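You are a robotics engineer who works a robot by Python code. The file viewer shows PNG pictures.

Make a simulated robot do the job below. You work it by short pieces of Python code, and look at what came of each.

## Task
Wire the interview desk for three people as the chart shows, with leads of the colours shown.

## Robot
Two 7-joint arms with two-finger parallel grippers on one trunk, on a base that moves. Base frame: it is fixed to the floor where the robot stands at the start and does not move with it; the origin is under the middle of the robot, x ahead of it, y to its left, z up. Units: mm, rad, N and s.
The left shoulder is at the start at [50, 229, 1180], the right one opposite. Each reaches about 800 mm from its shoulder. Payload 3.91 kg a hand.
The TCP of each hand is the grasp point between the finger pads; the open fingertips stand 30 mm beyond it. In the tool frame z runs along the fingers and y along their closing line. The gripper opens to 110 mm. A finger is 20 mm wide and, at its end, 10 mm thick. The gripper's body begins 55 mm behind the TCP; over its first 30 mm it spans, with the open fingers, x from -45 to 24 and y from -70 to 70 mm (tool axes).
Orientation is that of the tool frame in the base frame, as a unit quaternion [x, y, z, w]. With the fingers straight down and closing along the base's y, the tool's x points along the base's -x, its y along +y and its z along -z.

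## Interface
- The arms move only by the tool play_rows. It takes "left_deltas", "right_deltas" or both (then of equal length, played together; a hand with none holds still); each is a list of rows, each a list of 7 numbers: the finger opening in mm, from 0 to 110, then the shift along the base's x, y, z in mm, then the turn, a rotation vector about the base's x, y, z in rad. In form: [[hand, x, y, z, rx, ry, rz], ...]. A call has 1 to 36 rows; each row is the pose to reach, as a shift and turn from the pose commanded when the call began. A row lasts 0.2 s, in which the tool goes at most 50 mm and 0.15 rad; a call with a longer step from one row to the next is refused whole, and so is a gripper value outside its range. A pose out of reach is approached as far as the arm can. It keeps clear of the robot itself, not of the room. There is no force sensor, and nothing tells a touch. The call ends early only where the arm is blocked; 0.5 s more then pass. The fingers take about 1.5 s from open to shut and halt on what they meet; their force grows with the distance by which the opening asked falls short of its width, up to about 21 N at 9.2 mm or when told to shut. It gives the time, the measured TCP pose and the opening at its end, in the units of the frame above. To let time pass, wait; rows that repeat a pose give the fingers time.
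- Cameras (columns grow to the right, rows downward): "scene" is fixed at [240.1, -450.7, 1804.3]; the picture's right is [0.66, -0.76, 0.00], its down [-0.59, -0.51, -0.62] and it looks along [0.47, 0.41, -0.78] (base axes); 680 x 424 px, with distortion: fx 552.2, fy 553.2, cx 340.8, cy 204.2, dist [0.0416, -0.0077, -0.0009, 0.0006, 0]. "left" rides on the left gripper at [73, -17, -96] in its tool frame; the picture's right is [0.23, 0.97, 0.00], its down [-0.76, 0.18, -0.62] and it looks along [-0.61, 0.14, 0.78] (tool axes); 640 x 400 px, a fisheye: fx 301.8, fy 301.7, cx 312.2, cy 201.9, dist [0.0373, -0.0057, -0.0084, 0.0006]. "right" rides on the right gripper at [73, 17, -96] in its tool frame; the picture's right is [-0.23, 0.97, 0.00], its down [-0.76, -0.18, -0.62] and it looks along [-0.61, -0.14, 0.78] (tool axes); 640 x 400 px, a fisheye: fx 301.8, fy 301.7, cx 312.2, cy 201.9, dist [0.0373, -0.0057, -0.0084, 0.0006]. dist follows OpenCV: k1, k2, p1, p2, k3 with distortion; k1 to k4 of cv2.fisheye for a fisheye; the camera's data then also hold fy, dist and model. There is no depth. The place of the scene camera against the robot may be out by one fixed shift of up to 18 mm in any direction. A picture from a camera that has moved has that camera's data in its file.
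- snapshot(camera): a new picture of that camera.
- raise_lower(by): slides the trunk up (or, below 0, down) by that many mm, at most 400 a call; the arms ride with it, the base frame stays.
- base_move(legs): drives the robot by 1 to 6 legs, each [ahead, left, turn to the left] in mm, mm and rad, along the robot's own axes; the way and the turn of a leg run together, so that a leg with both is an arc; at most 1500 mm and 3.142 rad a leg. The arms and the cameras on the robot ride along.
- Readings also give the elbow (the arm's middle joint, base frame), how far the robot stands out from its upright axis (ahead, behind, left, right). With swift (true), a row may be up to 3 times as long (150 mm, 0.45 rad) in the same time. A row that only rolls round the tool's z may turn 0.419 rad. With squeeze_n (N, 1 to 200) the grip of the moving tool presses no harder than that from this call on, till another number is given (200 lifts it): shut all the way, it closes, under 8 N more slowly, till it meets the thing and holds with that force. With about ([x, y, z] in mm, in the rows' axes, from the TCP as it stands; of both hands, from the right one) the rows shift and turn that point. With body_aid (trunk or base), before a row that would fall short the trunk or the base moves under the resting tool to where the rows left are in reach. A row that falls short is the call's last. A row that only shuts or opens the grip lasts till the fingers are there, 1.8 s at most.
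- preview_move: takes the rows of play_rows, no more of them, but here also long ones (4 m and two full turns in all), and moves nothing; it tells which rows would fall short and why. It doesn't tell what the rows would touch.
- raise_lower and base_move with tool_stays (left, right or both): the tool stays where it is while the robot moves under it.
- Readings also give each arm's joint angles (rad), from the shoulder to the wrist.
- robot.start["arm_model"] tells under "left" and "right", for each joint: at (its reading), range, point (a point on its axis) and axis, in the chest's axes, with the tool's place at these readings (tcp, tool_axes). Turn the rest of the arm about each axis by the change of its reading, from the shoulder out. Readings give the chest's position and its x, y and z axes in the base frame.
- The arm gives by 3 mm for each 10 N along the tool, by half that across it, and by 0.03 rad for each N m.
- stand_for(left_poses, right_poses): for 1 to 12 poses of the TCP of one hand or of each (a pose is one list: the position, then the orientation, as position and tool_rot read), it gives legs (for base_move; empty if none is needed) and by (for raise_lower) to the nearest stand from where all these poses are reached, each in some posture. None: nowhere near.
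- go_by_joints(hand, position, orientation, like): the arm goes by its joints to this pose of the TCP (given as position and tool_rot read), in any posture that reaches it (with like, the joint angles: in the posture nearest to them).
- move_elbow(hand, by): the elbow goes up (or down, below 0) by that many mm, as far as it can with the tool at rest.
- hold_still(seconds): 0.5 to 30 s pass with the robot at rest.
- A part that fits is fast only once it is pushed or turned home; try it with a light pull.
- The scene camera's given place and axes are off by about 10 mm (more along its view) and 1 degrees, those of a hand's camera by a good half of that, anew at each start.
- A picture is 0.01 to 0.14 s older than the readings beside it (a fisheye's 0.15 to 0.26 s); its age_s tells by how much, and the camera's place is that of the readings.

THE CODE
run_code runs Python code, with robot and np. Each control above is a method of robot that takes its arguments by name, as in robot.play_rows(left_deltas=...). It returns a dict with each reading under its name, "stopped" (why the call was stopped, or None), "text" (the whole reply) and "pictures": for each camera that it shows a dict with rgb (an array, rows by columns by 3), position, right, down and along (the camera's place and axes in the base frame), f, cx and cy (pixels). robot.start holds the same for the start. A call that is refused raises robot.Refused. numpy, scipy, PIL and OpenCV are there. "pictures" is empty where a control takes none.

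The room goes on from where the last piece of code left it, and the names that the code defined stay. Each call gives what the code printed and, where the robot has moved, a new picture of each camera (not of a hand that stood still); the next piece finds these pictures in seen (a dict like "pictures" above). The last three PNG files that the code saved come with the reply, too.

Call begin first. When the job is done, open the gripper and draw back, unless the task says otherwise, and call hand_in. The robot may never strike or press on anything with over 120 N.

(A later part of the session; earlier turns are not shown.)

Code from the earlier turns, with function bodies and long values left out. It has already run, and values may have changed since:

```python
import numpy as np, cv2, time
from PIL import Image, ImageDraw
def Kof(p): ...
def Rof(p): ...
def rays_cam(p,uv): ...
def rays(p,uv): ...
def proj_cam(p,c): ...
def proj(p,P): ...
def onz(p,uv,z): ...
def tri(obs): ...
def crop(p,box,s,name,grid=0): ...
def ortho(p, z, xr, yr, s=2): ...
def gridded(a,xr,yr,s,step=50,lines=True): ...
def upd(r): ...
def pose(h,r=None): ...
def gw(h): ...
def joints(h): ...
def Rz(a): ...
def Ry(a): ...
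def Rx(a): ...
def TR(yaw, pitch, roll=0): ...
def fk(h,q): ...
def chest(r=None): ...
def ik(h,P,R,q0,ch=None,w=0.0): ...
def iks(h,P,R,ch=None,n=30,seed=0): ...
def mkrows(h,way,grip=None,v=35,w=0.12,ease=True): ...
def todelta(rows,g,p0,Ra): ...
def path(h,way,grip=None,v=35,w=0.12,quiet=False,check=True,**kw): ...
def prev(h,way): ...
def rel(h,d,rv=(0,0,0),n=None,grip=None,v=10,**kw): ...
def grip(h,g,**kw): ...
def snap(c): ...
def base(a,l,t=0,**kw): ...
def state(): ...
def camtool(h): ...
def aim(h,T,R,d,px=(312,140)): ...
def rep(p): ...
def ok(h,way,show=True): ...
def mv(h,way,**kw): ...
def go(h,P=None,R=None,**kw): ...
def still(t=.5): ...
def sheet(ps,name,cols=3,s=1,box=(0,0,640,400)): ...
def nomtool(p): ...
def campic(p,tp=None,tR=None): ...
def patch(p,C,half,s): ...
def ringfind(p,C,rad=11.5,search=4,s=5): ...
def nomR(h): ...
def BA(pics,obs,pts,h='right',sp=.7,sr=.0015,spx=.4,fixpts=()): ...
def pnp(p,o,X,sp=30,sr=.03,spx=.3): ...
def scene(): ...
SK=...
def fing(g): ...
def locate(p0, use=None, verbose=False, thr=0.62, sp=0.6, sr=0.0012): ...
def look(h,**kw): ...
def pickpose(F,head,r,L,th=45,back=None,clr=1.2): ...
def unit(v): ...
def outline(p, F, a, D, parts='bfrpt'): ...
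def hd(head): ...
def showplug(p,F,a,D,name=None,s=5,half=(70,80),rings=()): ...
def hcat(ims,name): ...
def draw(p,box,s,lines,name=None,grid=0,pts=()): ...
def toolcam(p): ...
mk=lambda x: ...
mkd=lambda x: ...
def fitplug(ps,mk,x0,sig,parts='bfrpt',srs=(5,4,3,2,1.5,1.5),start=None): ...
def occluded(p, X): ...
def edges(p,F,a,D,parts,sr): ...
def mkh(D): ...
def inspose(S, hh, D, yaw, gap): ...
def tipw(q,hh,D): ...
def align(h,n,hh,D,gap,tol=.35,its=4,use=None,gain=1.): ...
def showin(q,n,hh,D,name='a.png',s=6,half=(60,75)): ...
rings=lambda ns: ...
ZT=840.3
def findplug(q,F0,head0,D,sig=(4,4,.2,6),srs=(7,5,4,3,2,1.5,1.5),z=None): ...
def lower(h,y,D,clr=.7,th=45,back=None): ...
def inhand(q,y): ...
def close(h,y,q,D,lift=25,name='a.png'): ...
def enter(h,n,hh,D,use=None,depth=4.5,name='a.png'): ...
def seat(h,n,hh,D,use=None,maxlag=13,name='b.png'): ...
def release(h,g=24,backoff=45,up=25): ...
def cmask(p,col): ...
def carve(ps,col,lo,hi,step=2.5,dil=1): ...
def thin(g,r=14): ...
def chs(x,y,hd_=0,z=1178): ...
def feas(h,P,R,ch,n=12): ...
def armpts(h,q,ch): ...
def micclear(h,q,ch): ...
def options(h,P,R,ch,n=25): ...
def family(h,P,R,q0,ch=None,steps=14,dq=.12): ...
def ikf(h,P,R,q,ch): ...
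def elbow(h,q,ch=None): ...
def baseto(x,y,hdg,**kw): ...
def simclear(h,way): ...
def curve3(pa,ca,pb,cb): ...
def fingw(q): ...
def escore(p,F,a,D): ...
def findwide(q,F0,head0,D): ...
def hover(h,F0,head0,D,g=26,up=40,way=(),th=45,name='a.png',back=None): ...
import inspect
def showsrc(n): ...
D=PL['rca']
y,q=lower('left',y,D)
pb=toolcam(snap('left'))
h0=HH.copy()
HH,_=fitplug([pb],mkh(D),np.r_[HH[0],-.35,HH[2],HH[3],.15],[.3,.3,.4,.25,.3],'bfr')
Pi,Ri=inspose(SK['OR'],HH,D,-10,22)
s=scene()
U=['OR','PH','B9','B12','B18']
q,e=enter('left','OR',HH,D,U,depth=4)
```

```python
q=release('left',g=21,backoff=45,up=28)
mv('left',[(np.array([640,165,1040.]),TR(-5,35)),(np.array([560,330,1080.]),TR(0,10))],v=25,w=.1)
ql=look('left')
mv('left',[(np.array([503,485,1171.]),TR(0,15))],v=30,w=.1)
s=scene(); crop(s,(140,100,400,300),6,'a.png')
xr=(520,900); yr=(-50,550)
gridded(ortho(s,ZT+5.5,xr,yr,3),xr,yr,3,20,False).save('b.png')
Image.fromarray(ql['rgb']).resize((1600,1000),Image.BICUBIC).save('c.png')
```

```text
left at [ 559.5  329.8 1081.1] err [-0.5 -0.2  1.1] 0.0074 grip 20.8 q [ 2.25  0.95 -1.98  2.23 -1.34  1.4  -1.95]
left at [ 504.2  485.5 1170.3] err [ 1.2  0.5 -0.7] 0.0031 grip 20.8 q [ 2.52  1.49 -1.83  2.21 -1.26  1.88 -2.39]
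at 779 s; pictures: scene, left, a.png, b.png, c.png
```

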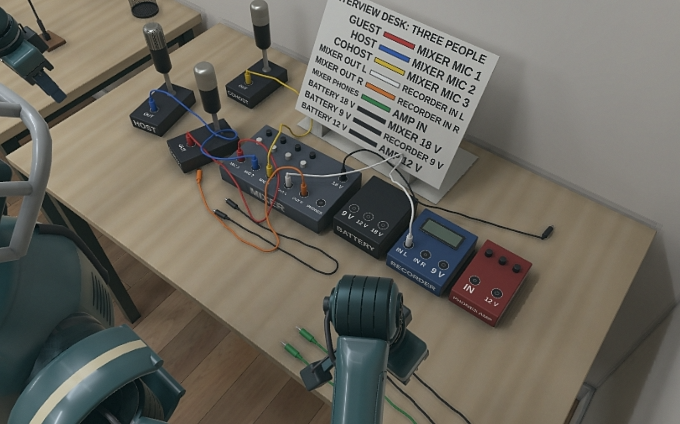

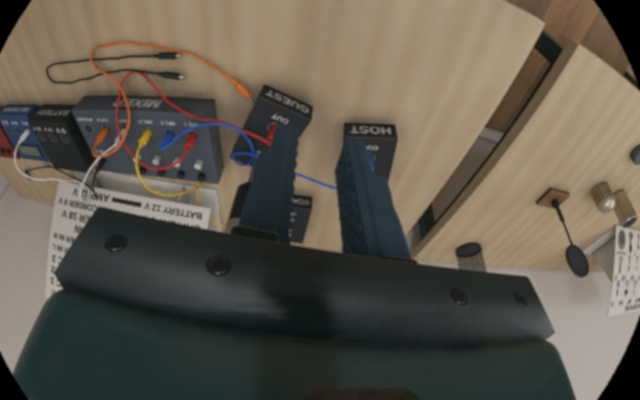

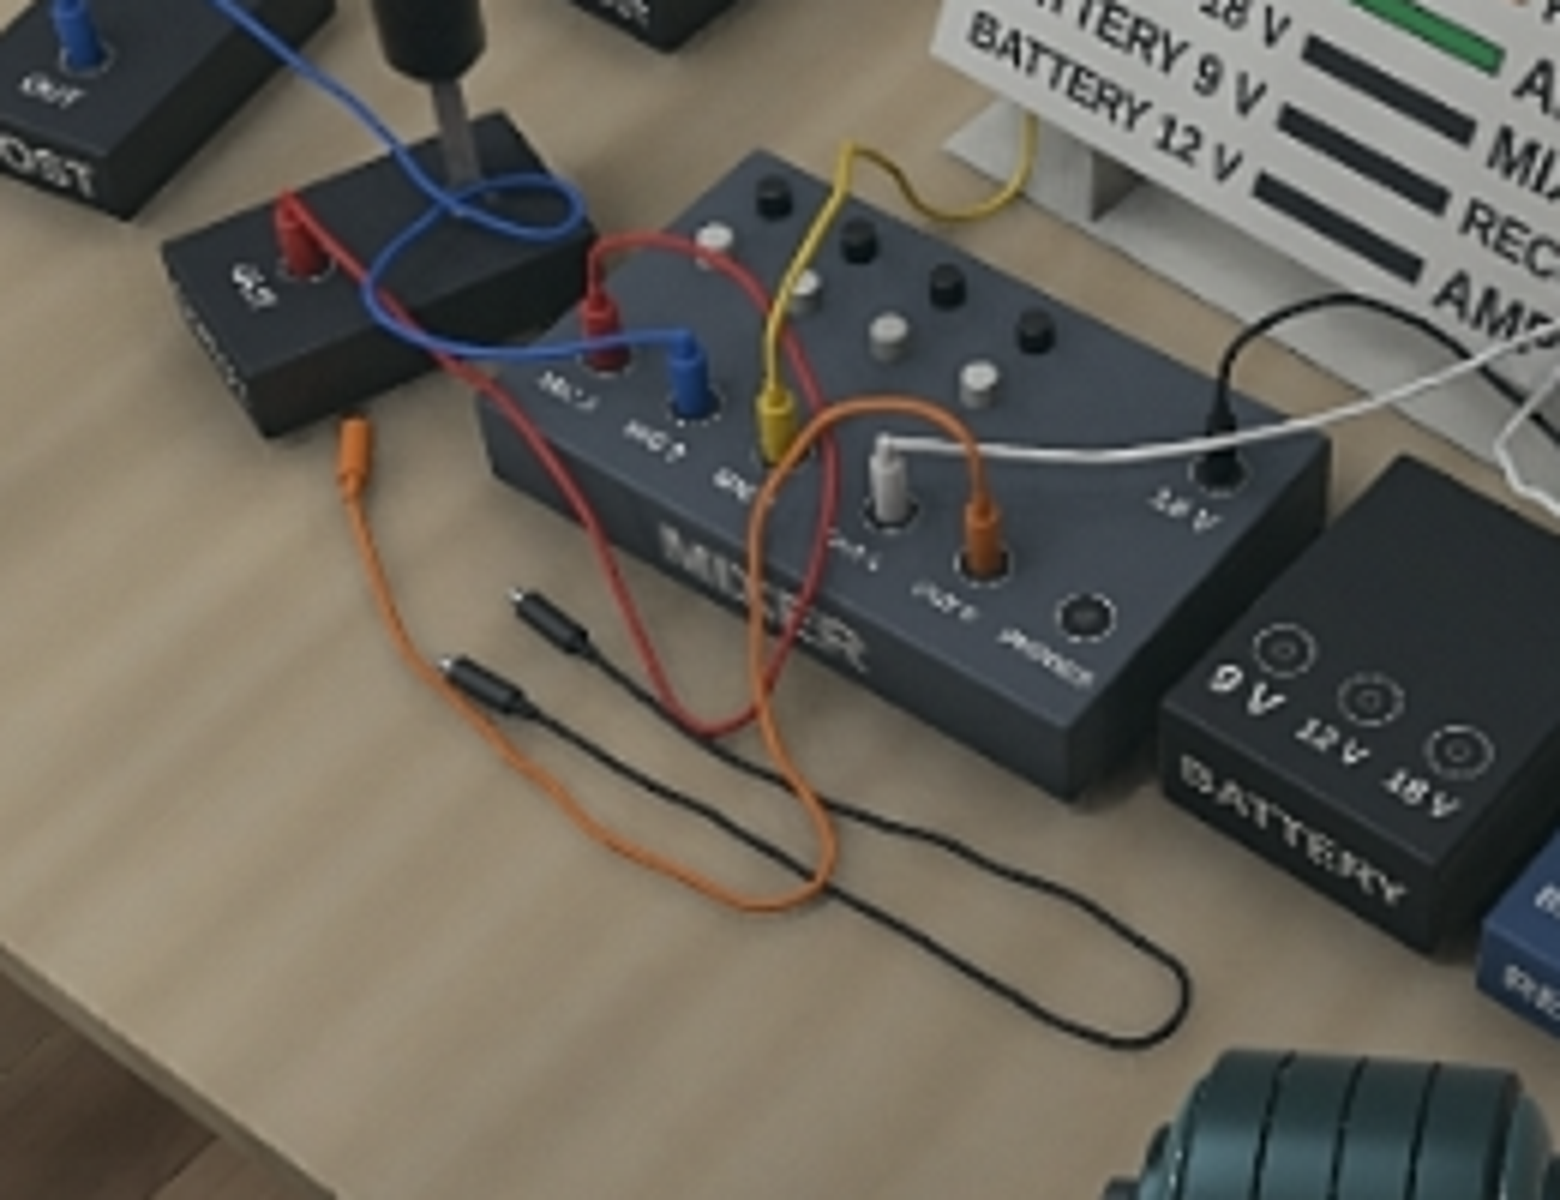

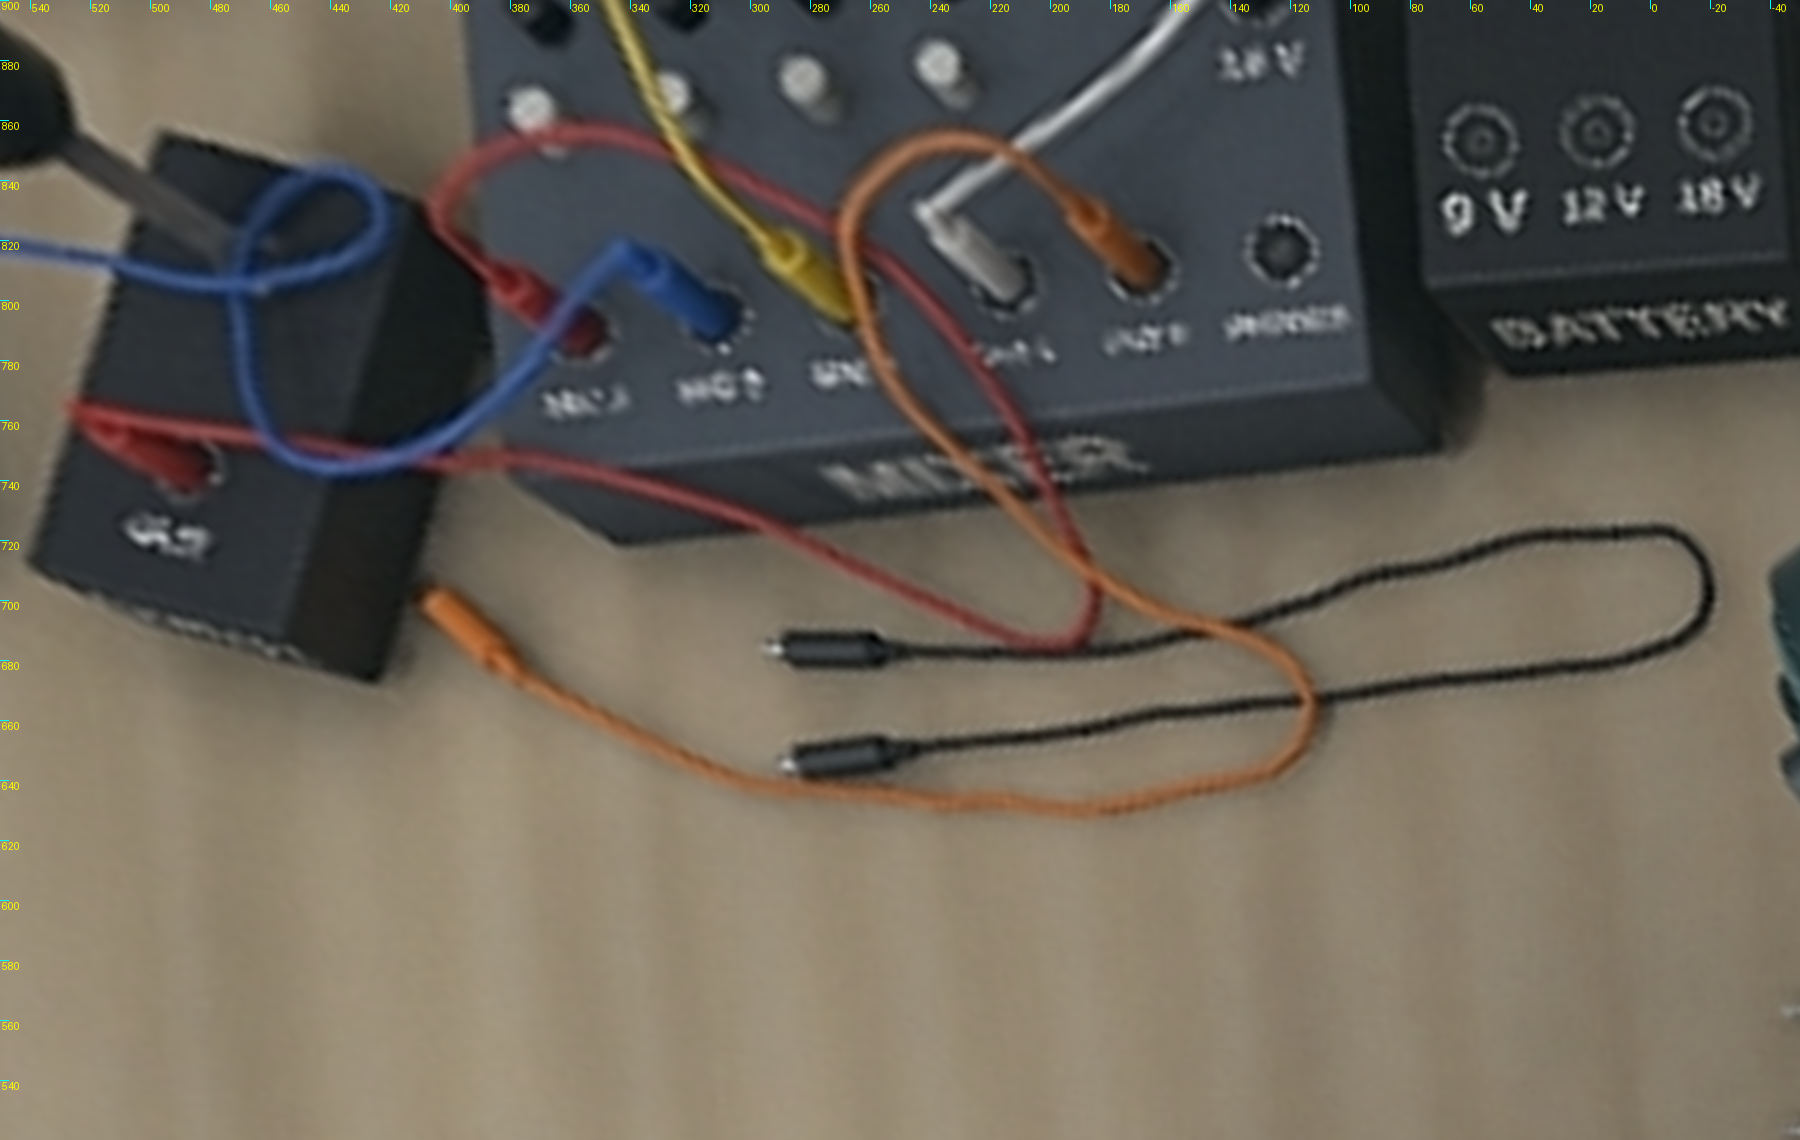

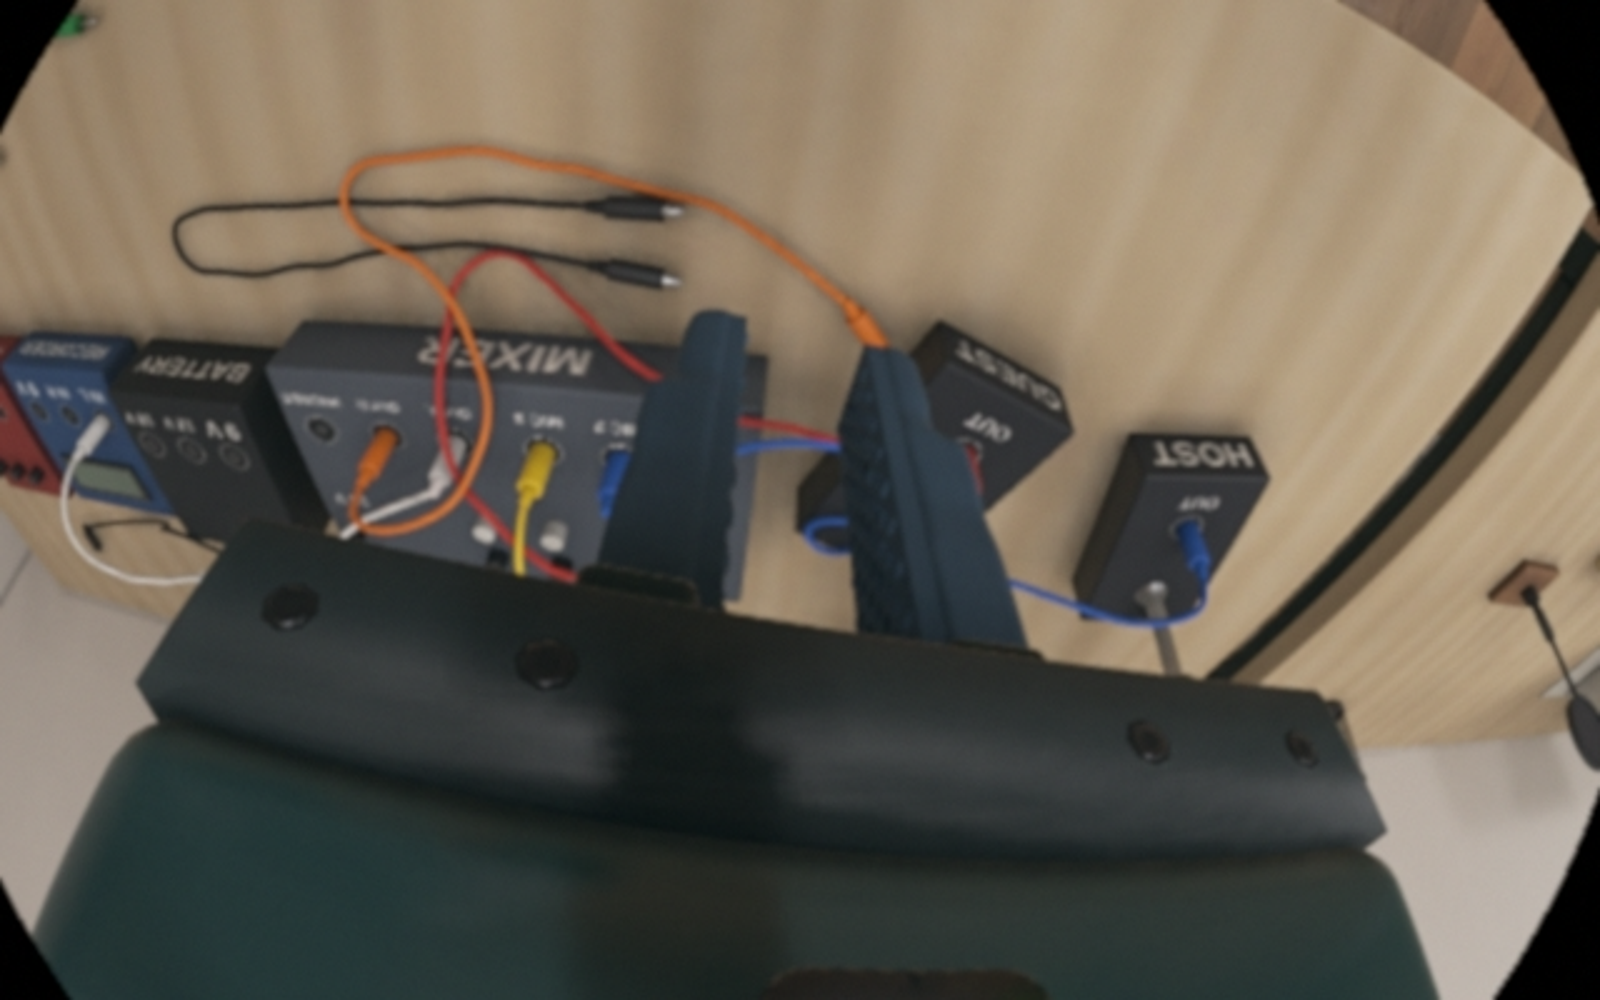

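```python
Fo=np.array([701,407.]); 
P,R=pickpose(Fo,47,D['r'],D['L'],45,D['L']+12,clr=.7); print(P)
way=[(np.array([540,0,1080.]),TR(-50,-10)),(np.array([600,260,990.]),TR(-115,-40))]
print(ok('right',way+[(P+[0,0,40],R),(P,R)]))
y,q=hover('right',Fo,47,D,g=20,way=way,back=D['L']+12)
```

```text
[663.87 367.18 869.28]
True
right at [663.9 366.5 908.9] err [ 0.03 -0.68 -0.38] 0.0055 grip 19.7 q [ 1.18 -0.16 -1.54  1.29 -2.51  0.95  0.82]
plug [699.34 403.02 845.91  46.81] (0.14, np.float64(1.8)) ['GU', 'M1', 'M2', 'M3']
at 788 s; pictures: scene, right, a.png
```

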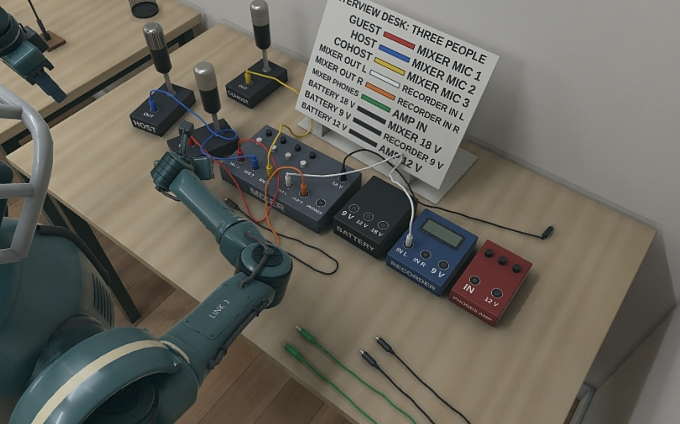

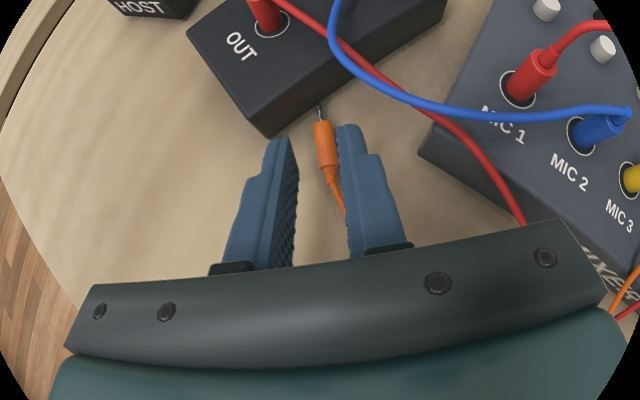

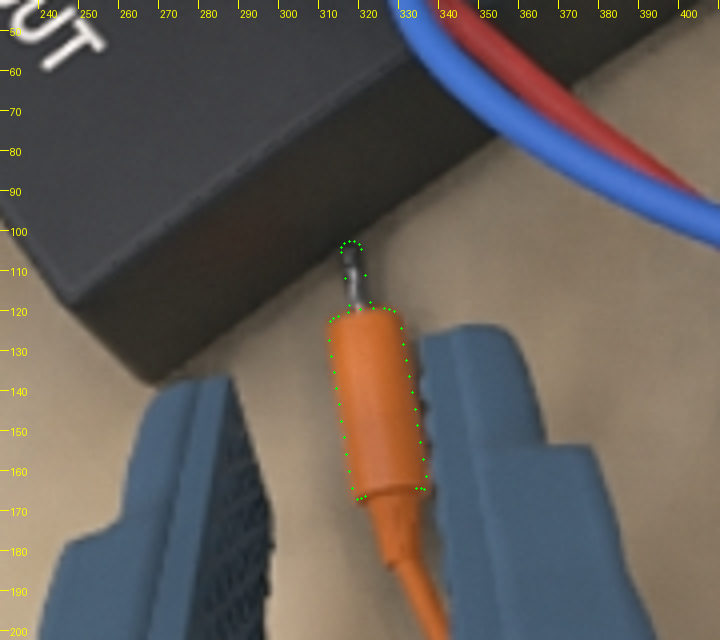

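```python
c0=onz(q,(267,139),ZT); c1=onz(q,(355,76),ZT); print(c0,c1)
t=unit(c1-c0); nrm=np.array([t[1],-t[0],0])
for back in (D['L']-7.5,D['L']-3,D['L']+12):
    P,R=pickpose(y[:3],y[3],D['r'],D['L'],45,back,clr=.7)
    out=[]
    for g in (18,):
        for (x,yy,z) in [(10,10,30),(10,10,18),(10,14,17),(10,20,-10),(10,24,-30)]:
            for sg in (1,-1):
                pt=P+R@np.array([x,sg*(g/2+yy),z]); out.append((round(float((pt-c0)@nrm),1),round(float(pt[2]))))
    print(back,out)
```

```text
[671.76 427.66 840.3 ] [740.41 407.55 840.3 ]
20.8 [(30.4, 855), (13.2, 855), (38.0, 864), (20.8, 864), (40.4, 864), (19.6, 864), (60.2, 883), (34.0, 883), (74.6, 898), (44.8, 898)]
25.3 [(34.4, 855), (17.3, 855), (42.0, 864), (24.8, 864), (44.4, 864), (23.7, 864), (64.2, 883), (38.0, 883), (78.6, 898), (48.8, 898)]
40.3 [(47.8, 855), (30.6, 855), (55.4, 864), (38.2, 864), (57.8, 864), (37.0, 864), (77.6, 883), (51.4, 883), (92.0, 898), (62.2, 898)]
at 788 s; pictures: none, as the robot has not moved
```

```python
y,q=lower('right',y,D); HH=close('right',y,q,D,lift=12,name='b.png')
for yaw in (10,0,-10,-20):
    Pi,Ri=inspose(SK['RR'],HH,D,yaw,22)
    print(yaw,ok('right',[(np.array([610,310,930.]),TR(-120,-35)),(np.array([590,120,1060.]),TR(-60,-5)),(np.array([720,-80,1120.]),TR(-10,35)),(np.array([850,-130,1110.]),TR(0,45)),(Pi+[10,0,60],Ri),(Pi,Ri),(Pi-[0,0,40],Ri)]))
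```

```text
lower [698.65 402.64 845.93  46.85] 0.34 d [-1.09 -0.71 -9.52] [-0.32 -0.    0.03]
lower [699.8  401.22 845.94  46.83] 0.31 d [-0.44 -0.99  0.83] [ 0.48 -0.11  0.05]
lower [698.82 402.82 845.94  46.03] 0.3 d [-0.71  0.99 -0.47] [ 0.47 -0.07 -0.73]
grip 10.7 10.7 h0 [-5.92 -0.1  27.6  45.39  0.2 ] hh [-5.81 -0.12 27.57 45.42  0.18] 0.35
10 True
0 True
-10 True
-20 True
at 795 s; pictures: scene, right, b.png
```

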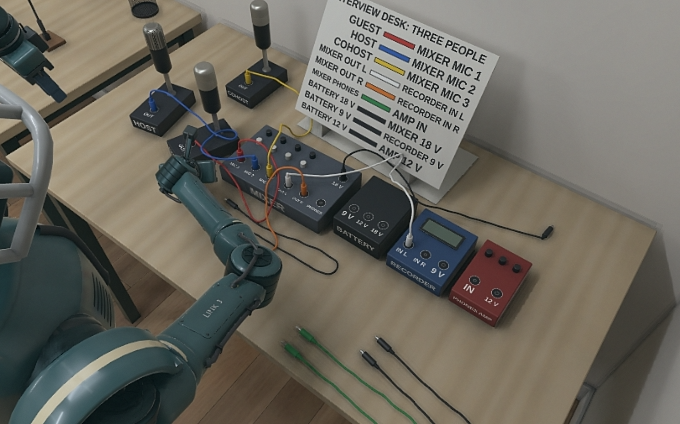

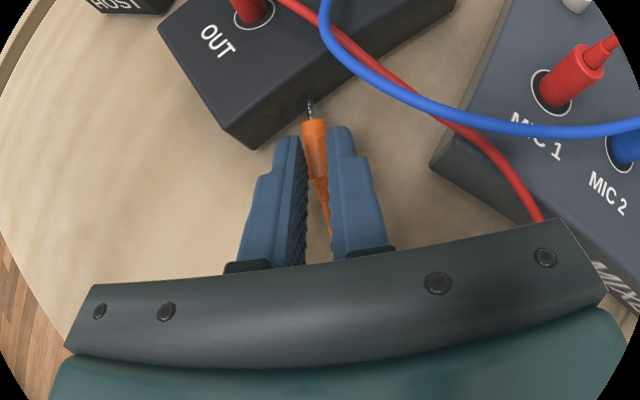

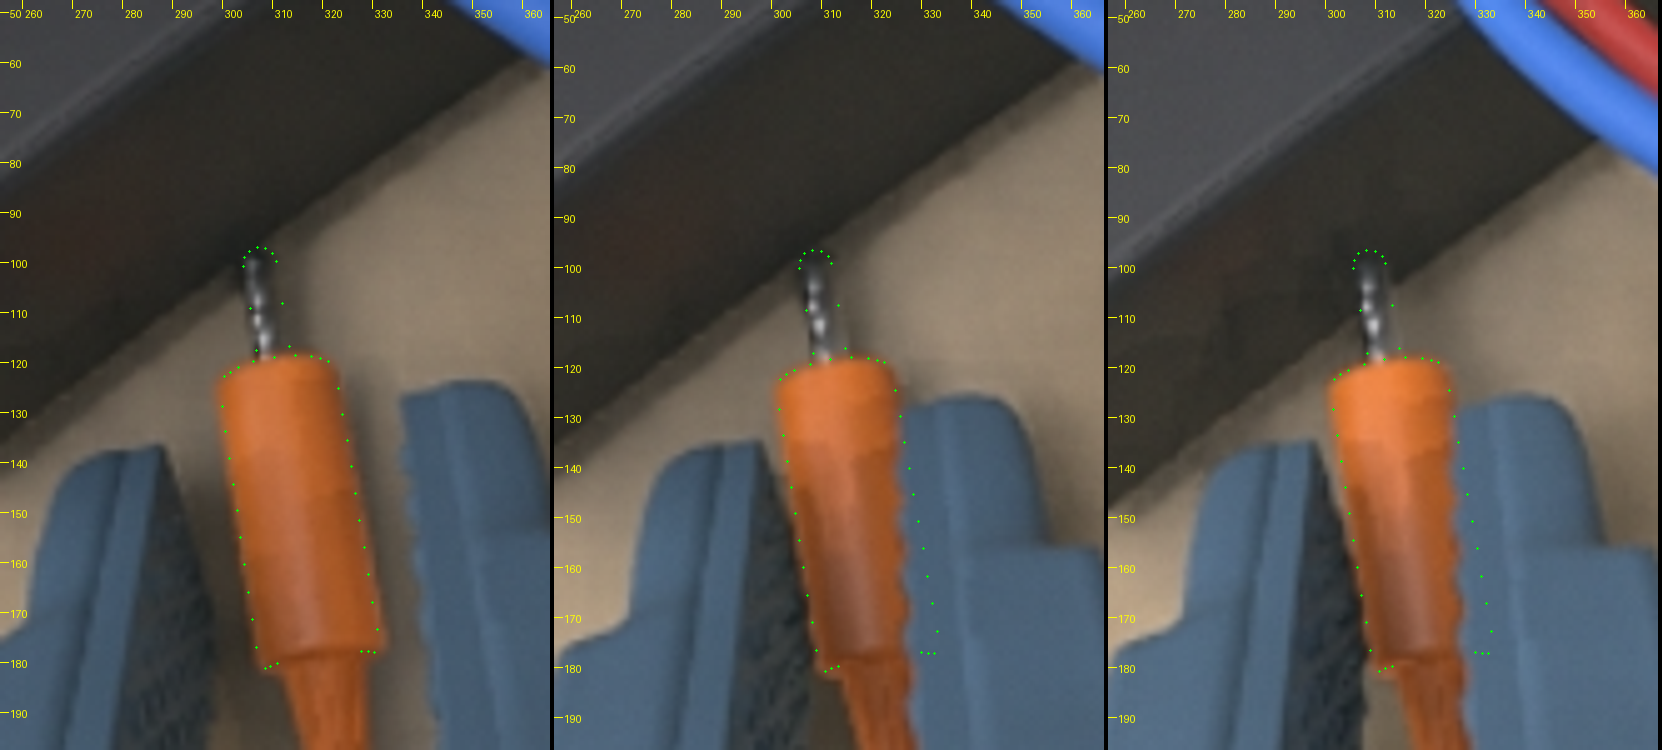

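```python
mv('right',[(np.array([615,315,925.]),TR(-125,-38)),(np.array([600,200,1080.]),TR(-70,-10)),(np.array([680,30,1190.]),TR(-20,25)),(np.array([800,-130,1180.]),TR(-5,42)),(np.array([890,-170,1130.]),TR(-5,45))],v=22,w=.09)
s=scene(); crop(s,(200,90,530,360),4,'a.png')
```

```text
right at [ 889.9 -171.4 1129.6] err [-0.1 -1.4 -0.4] 0.0097 grip 10.7 q [ 1.78  0.7  -1.62  1.19 -1.9   1.07 -2.47]
at 808 s; pictures: scene, right, a.png
```

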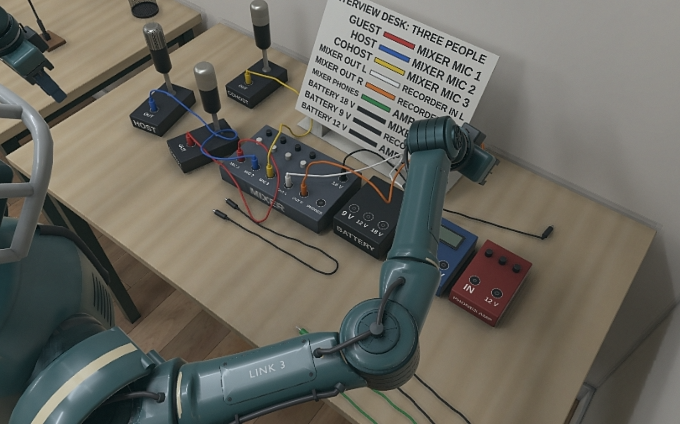

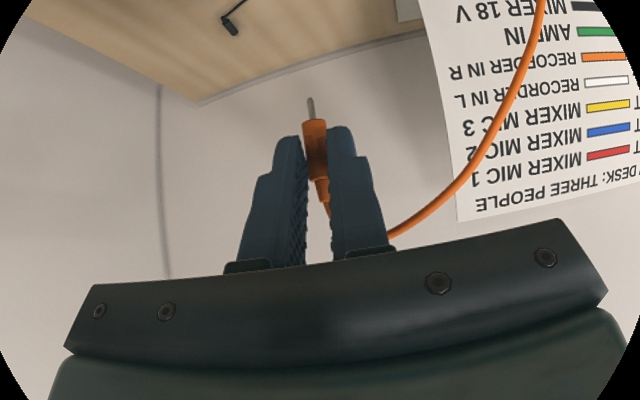

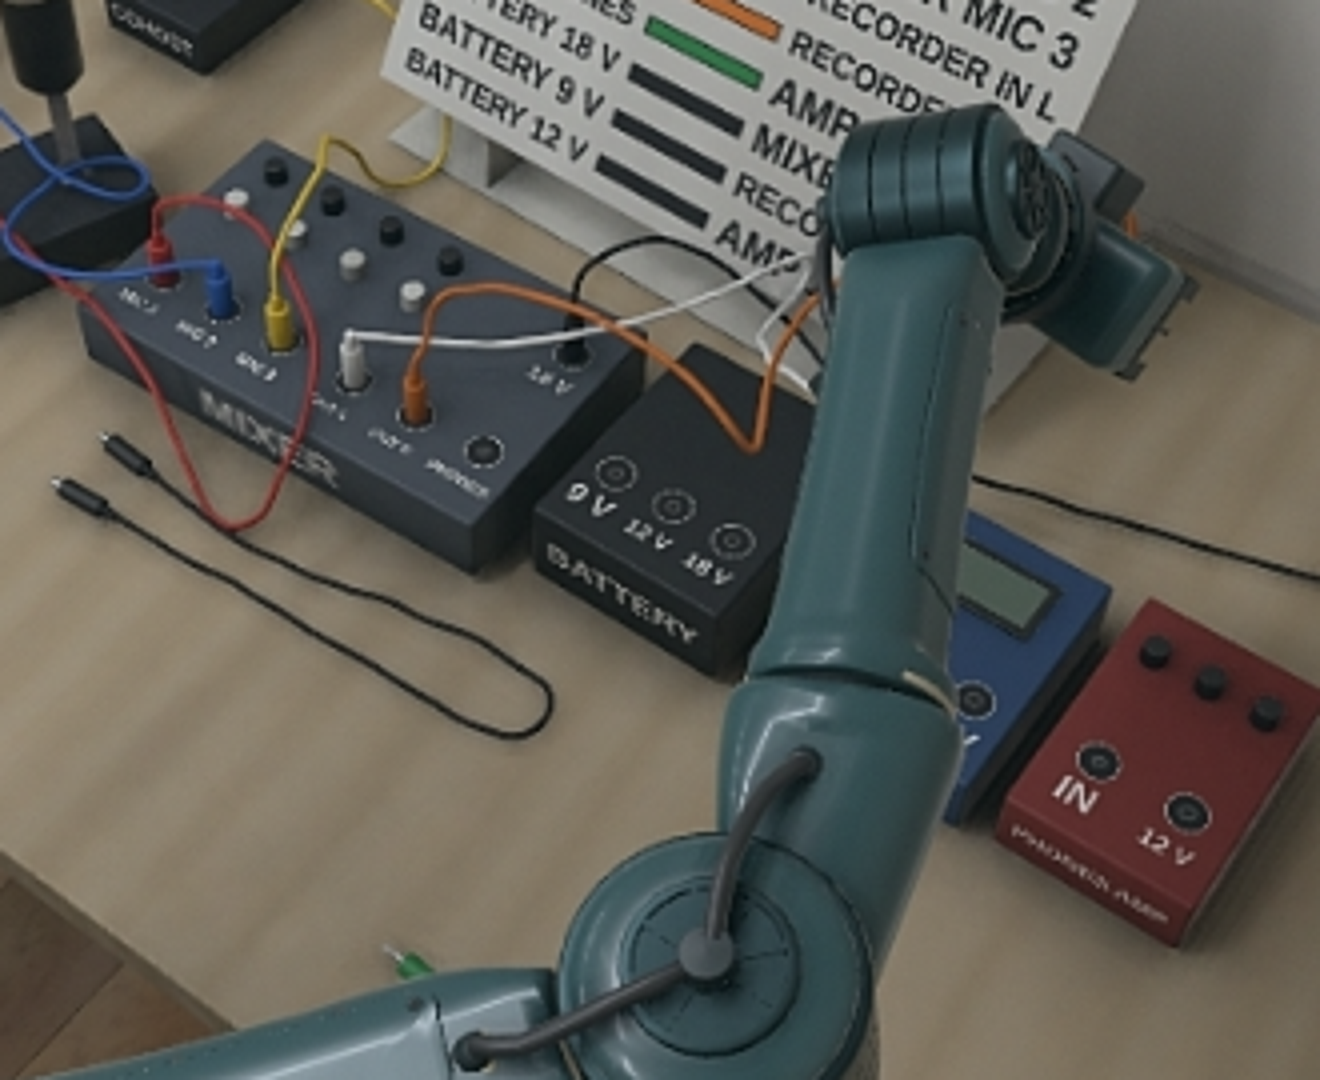

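```python
Pi,Ri=inspose(SK['RR'],HH,D,-3,22)
mv('right',[(np.array([890,-175,1020.]),TR(-5,45)),(Pi+[10,-5,35],Ri),(Pi,Ri)],v=16,w=.09)
q=look('right',verbose=True); print(list(q['rings']), tipw(q,HH,D)[0]-SK['RR'])
s=scene(); crop(s,(200,90,530,360),4,'a.png')
```

```text
right at [ 807.8 -145.6  957. ] err [-1.95  0.44  0.81] 0.004 grip 10.7 q [ 1.49  0.9  -1.72  1.66 -2.37  0.9  -1.98]
locate ['A12', 'AI', 'B12', 'B18', 'R9', 'RR'] corr [ 0.87 -0.15 -0.93] [ 0.35 -0.02 -0.48] res 0.08549999999999999
['A12', 'AI', 'B12', 'B18', 'R9', 'RR'] [-0.88  1.27 22.41]
at 813 s; pictures: scene, right, a.png
```

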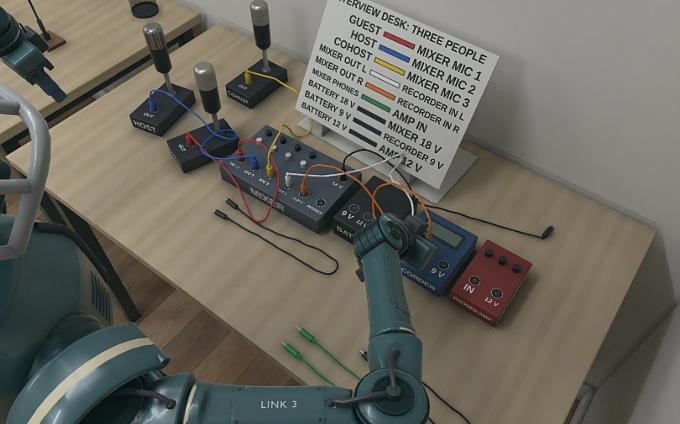

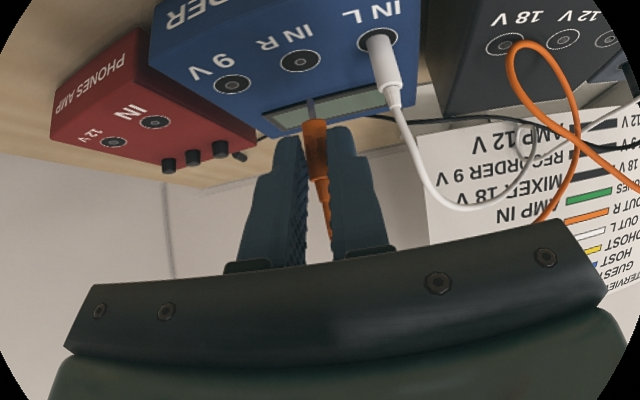

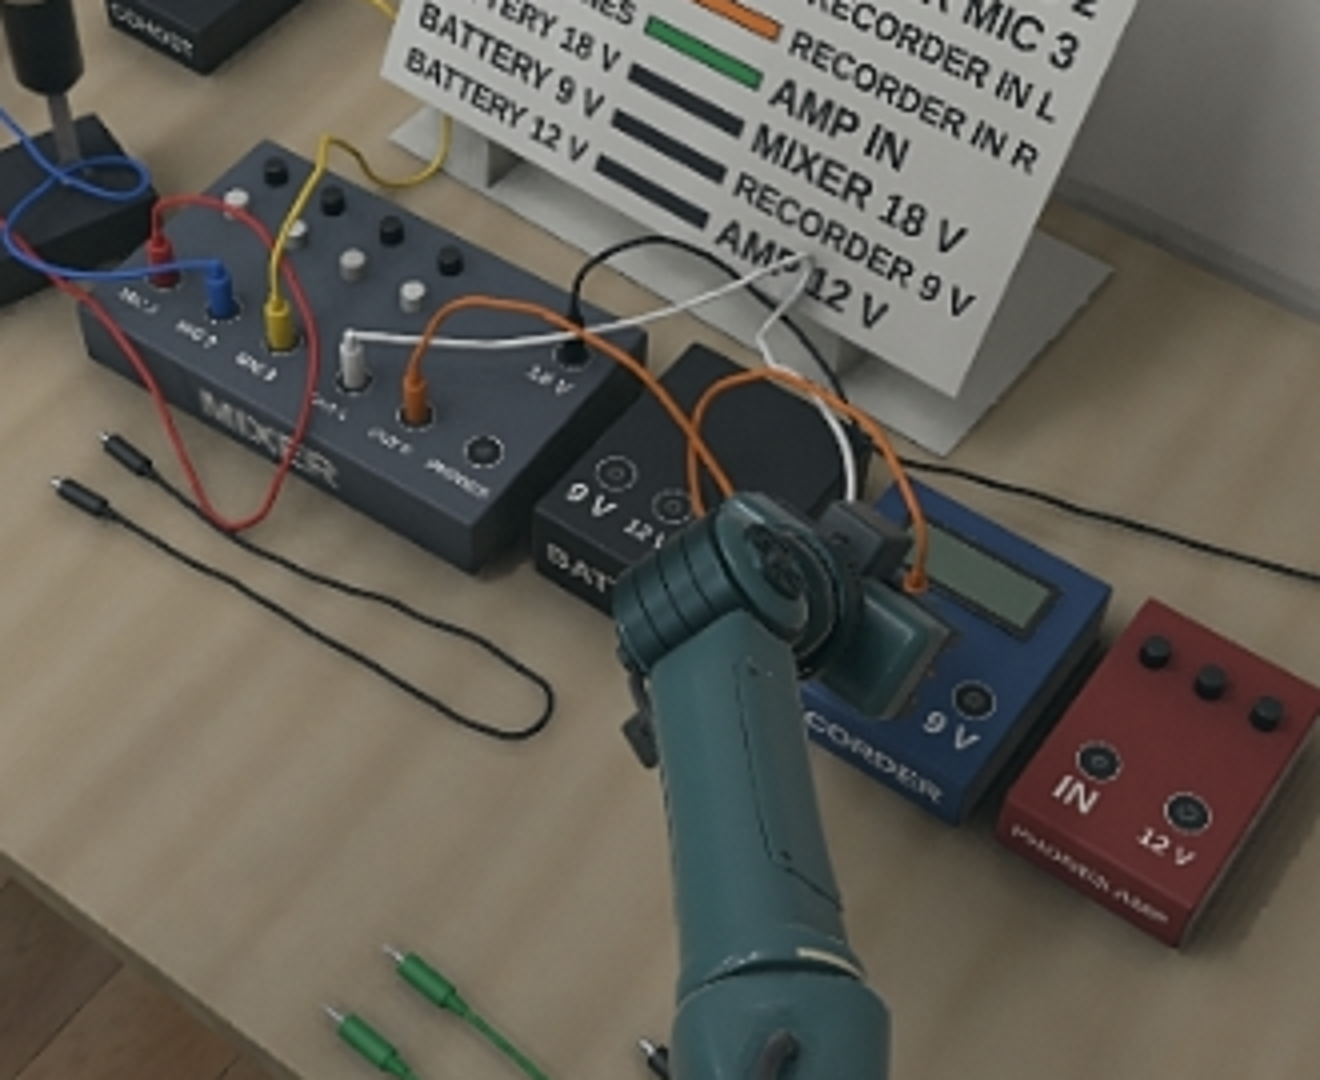

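```python
U=['RR','R9','AI','A12','B12']
q,e=enter('right','RR',HH,D,U,depth=4)
if e[2]<-2.2 and np.linalg.norm(e[:2])<1.3: seat('right','RR',HH,D,U)
```

```text
align RR err [  0.97  -1.45 -13.33] tilt [0.13 0.15] ['RR', 'R9', 'AI', 'A12', 'B12']
align RR err [-0.5   0.28  0.28] tilt [0.14 0.16] ['RR', 'R9', 'AI', 'A12', 'B12']
align RR err [-0.53  0.33 -6.48] tilt [0.15 0.14] ['RR', 'R9', 'AI', 'A12', 'B12']
align RR err [0.27 0.9  0.02] tilt [0.11 0.14] ['RR', 'R9', 'AI', 'B12']
align RR err [ 0.06 -0.37  0.01] tilt [0.11 0.15] ['RR', 'R9', 'AI', 'A12', 'B12']
align RR err [ 0.07 -0.5   0.08] tilt [0.11 0.15] ['RR', 'R9', 'AI', 'A12', 'B12']
entered [-0.3  -0.07 -3.1 ] [0.2  0.18] ['RR', 'R9', 'AI']
seat cmd -10.0 [-0.12 -0.09 -7.59] [0.48 0.08] ['RR', 'R9', 'AI']
seat cmd -16.0 [ 0.51  0.19 -9.37] [1.17 0.02] ['RR', 'R9', 'AI']
seat cmd -22.0 [  1.12   0.22 -14.28] [1.22 0.14] ['RR', 'R9']
seat cmd -24.0 [  1.51   0.07 -14.43] [1.47 0.13] ['R9']
done True after light pull [  0.61   0.08 -14.39] ['RR', 'R9']
at 828 s; pictures: scene, right, a.png, b.png
```

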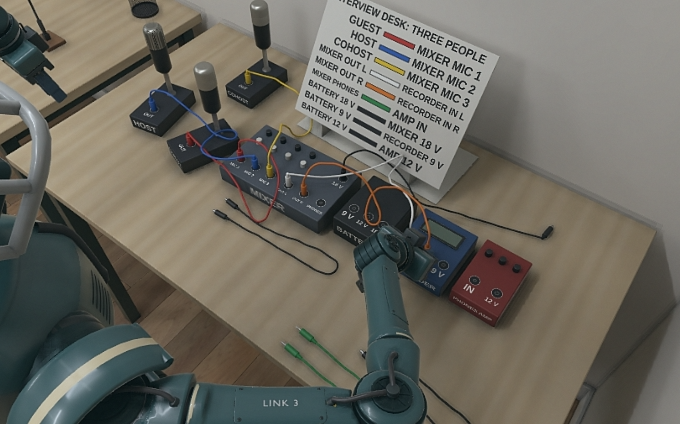

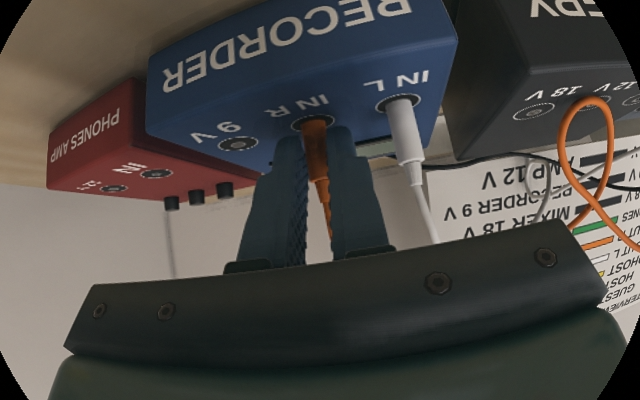

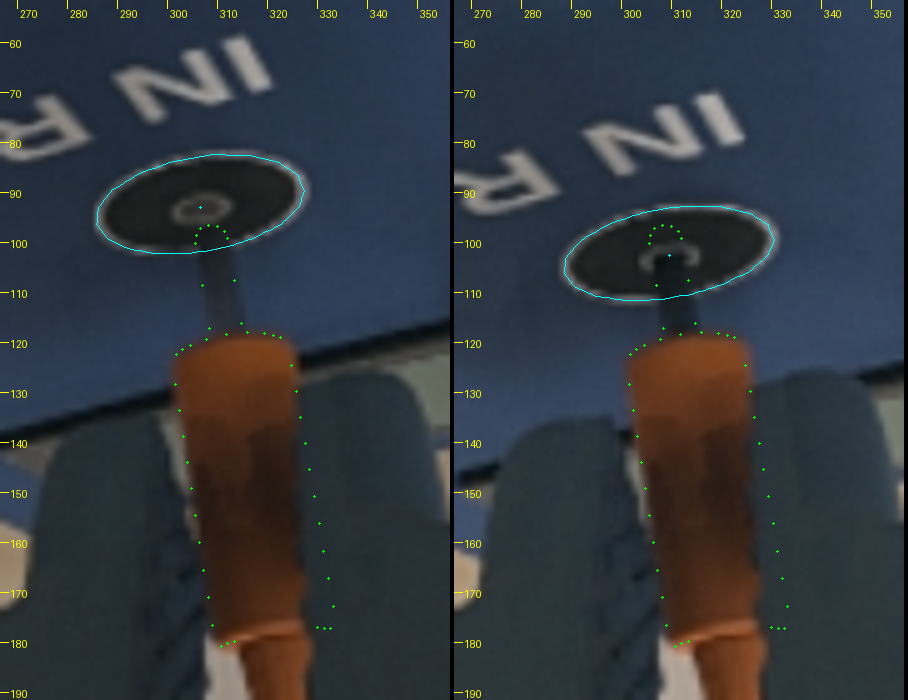

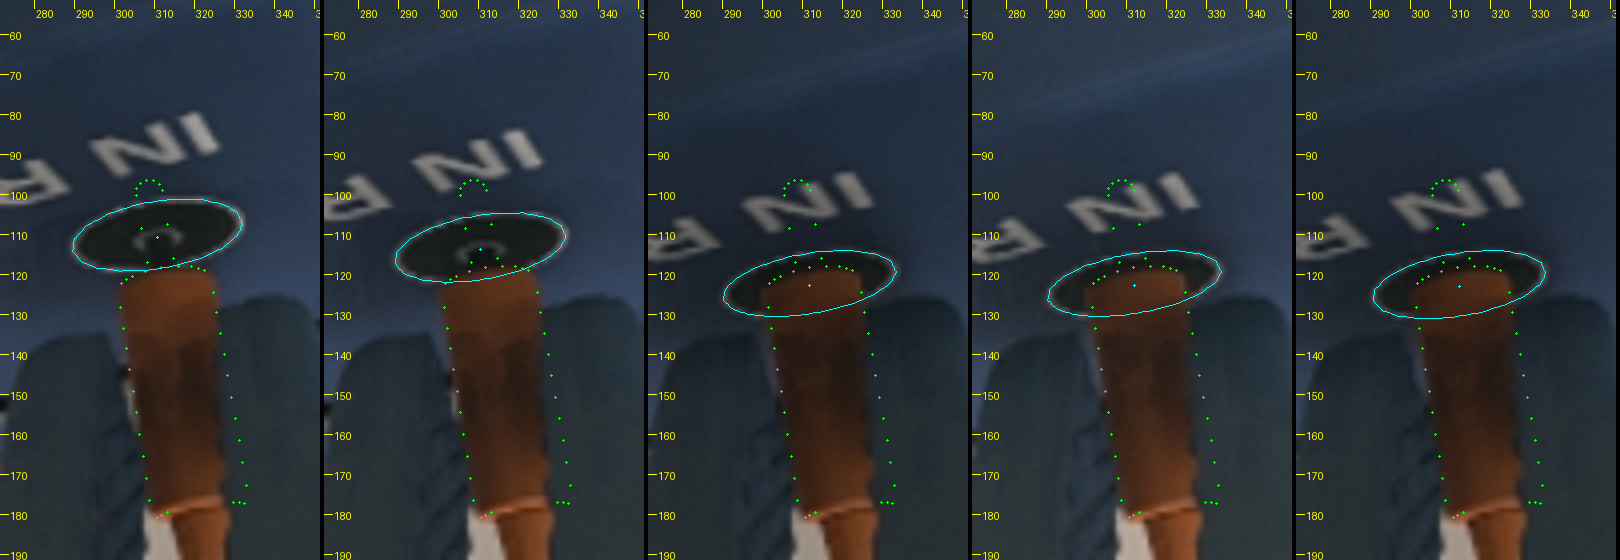

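```python
q=release('right',g=21,backoff=45,up=28)
mv('right',[(np.array([730,-60,1010.]),TR(0,30))],v=22,w=.1); q1=look('right')
mv('right',[(np.array([730,70,1020.]),TR(-10,30))],v=22,w=.1); q2=look('right')
mv('right',[(np.array([560,-200,1100.]),TR(-20,5))],v=30,w=.1)
s=scene(); crop(s,(270,130,470,290),7,'a.png')
Image.fromarray(np.vstack([q1['rgb'][:260],q2['rgb'][:260]])).resize((1600,1300),Image.BICUBIC).save('b.png')
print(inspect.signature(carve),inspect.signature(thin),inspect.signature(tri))
```

```text
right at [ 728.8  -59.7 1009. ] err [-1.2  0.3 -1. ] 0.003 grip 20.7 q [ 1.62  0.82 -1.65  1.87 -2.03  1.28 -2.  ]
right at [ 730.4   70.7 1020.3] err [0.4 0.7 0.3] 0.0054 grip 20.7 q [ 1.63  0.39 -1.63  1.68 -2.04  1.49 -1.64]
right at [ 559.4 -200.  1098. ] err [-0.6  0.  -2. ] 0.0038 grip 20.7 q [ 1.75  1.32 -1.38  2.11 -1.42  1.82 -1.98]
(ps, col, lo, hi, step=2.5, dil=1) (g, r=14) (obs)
at 840 s; pictures: scene, right, a.png, b.png
```

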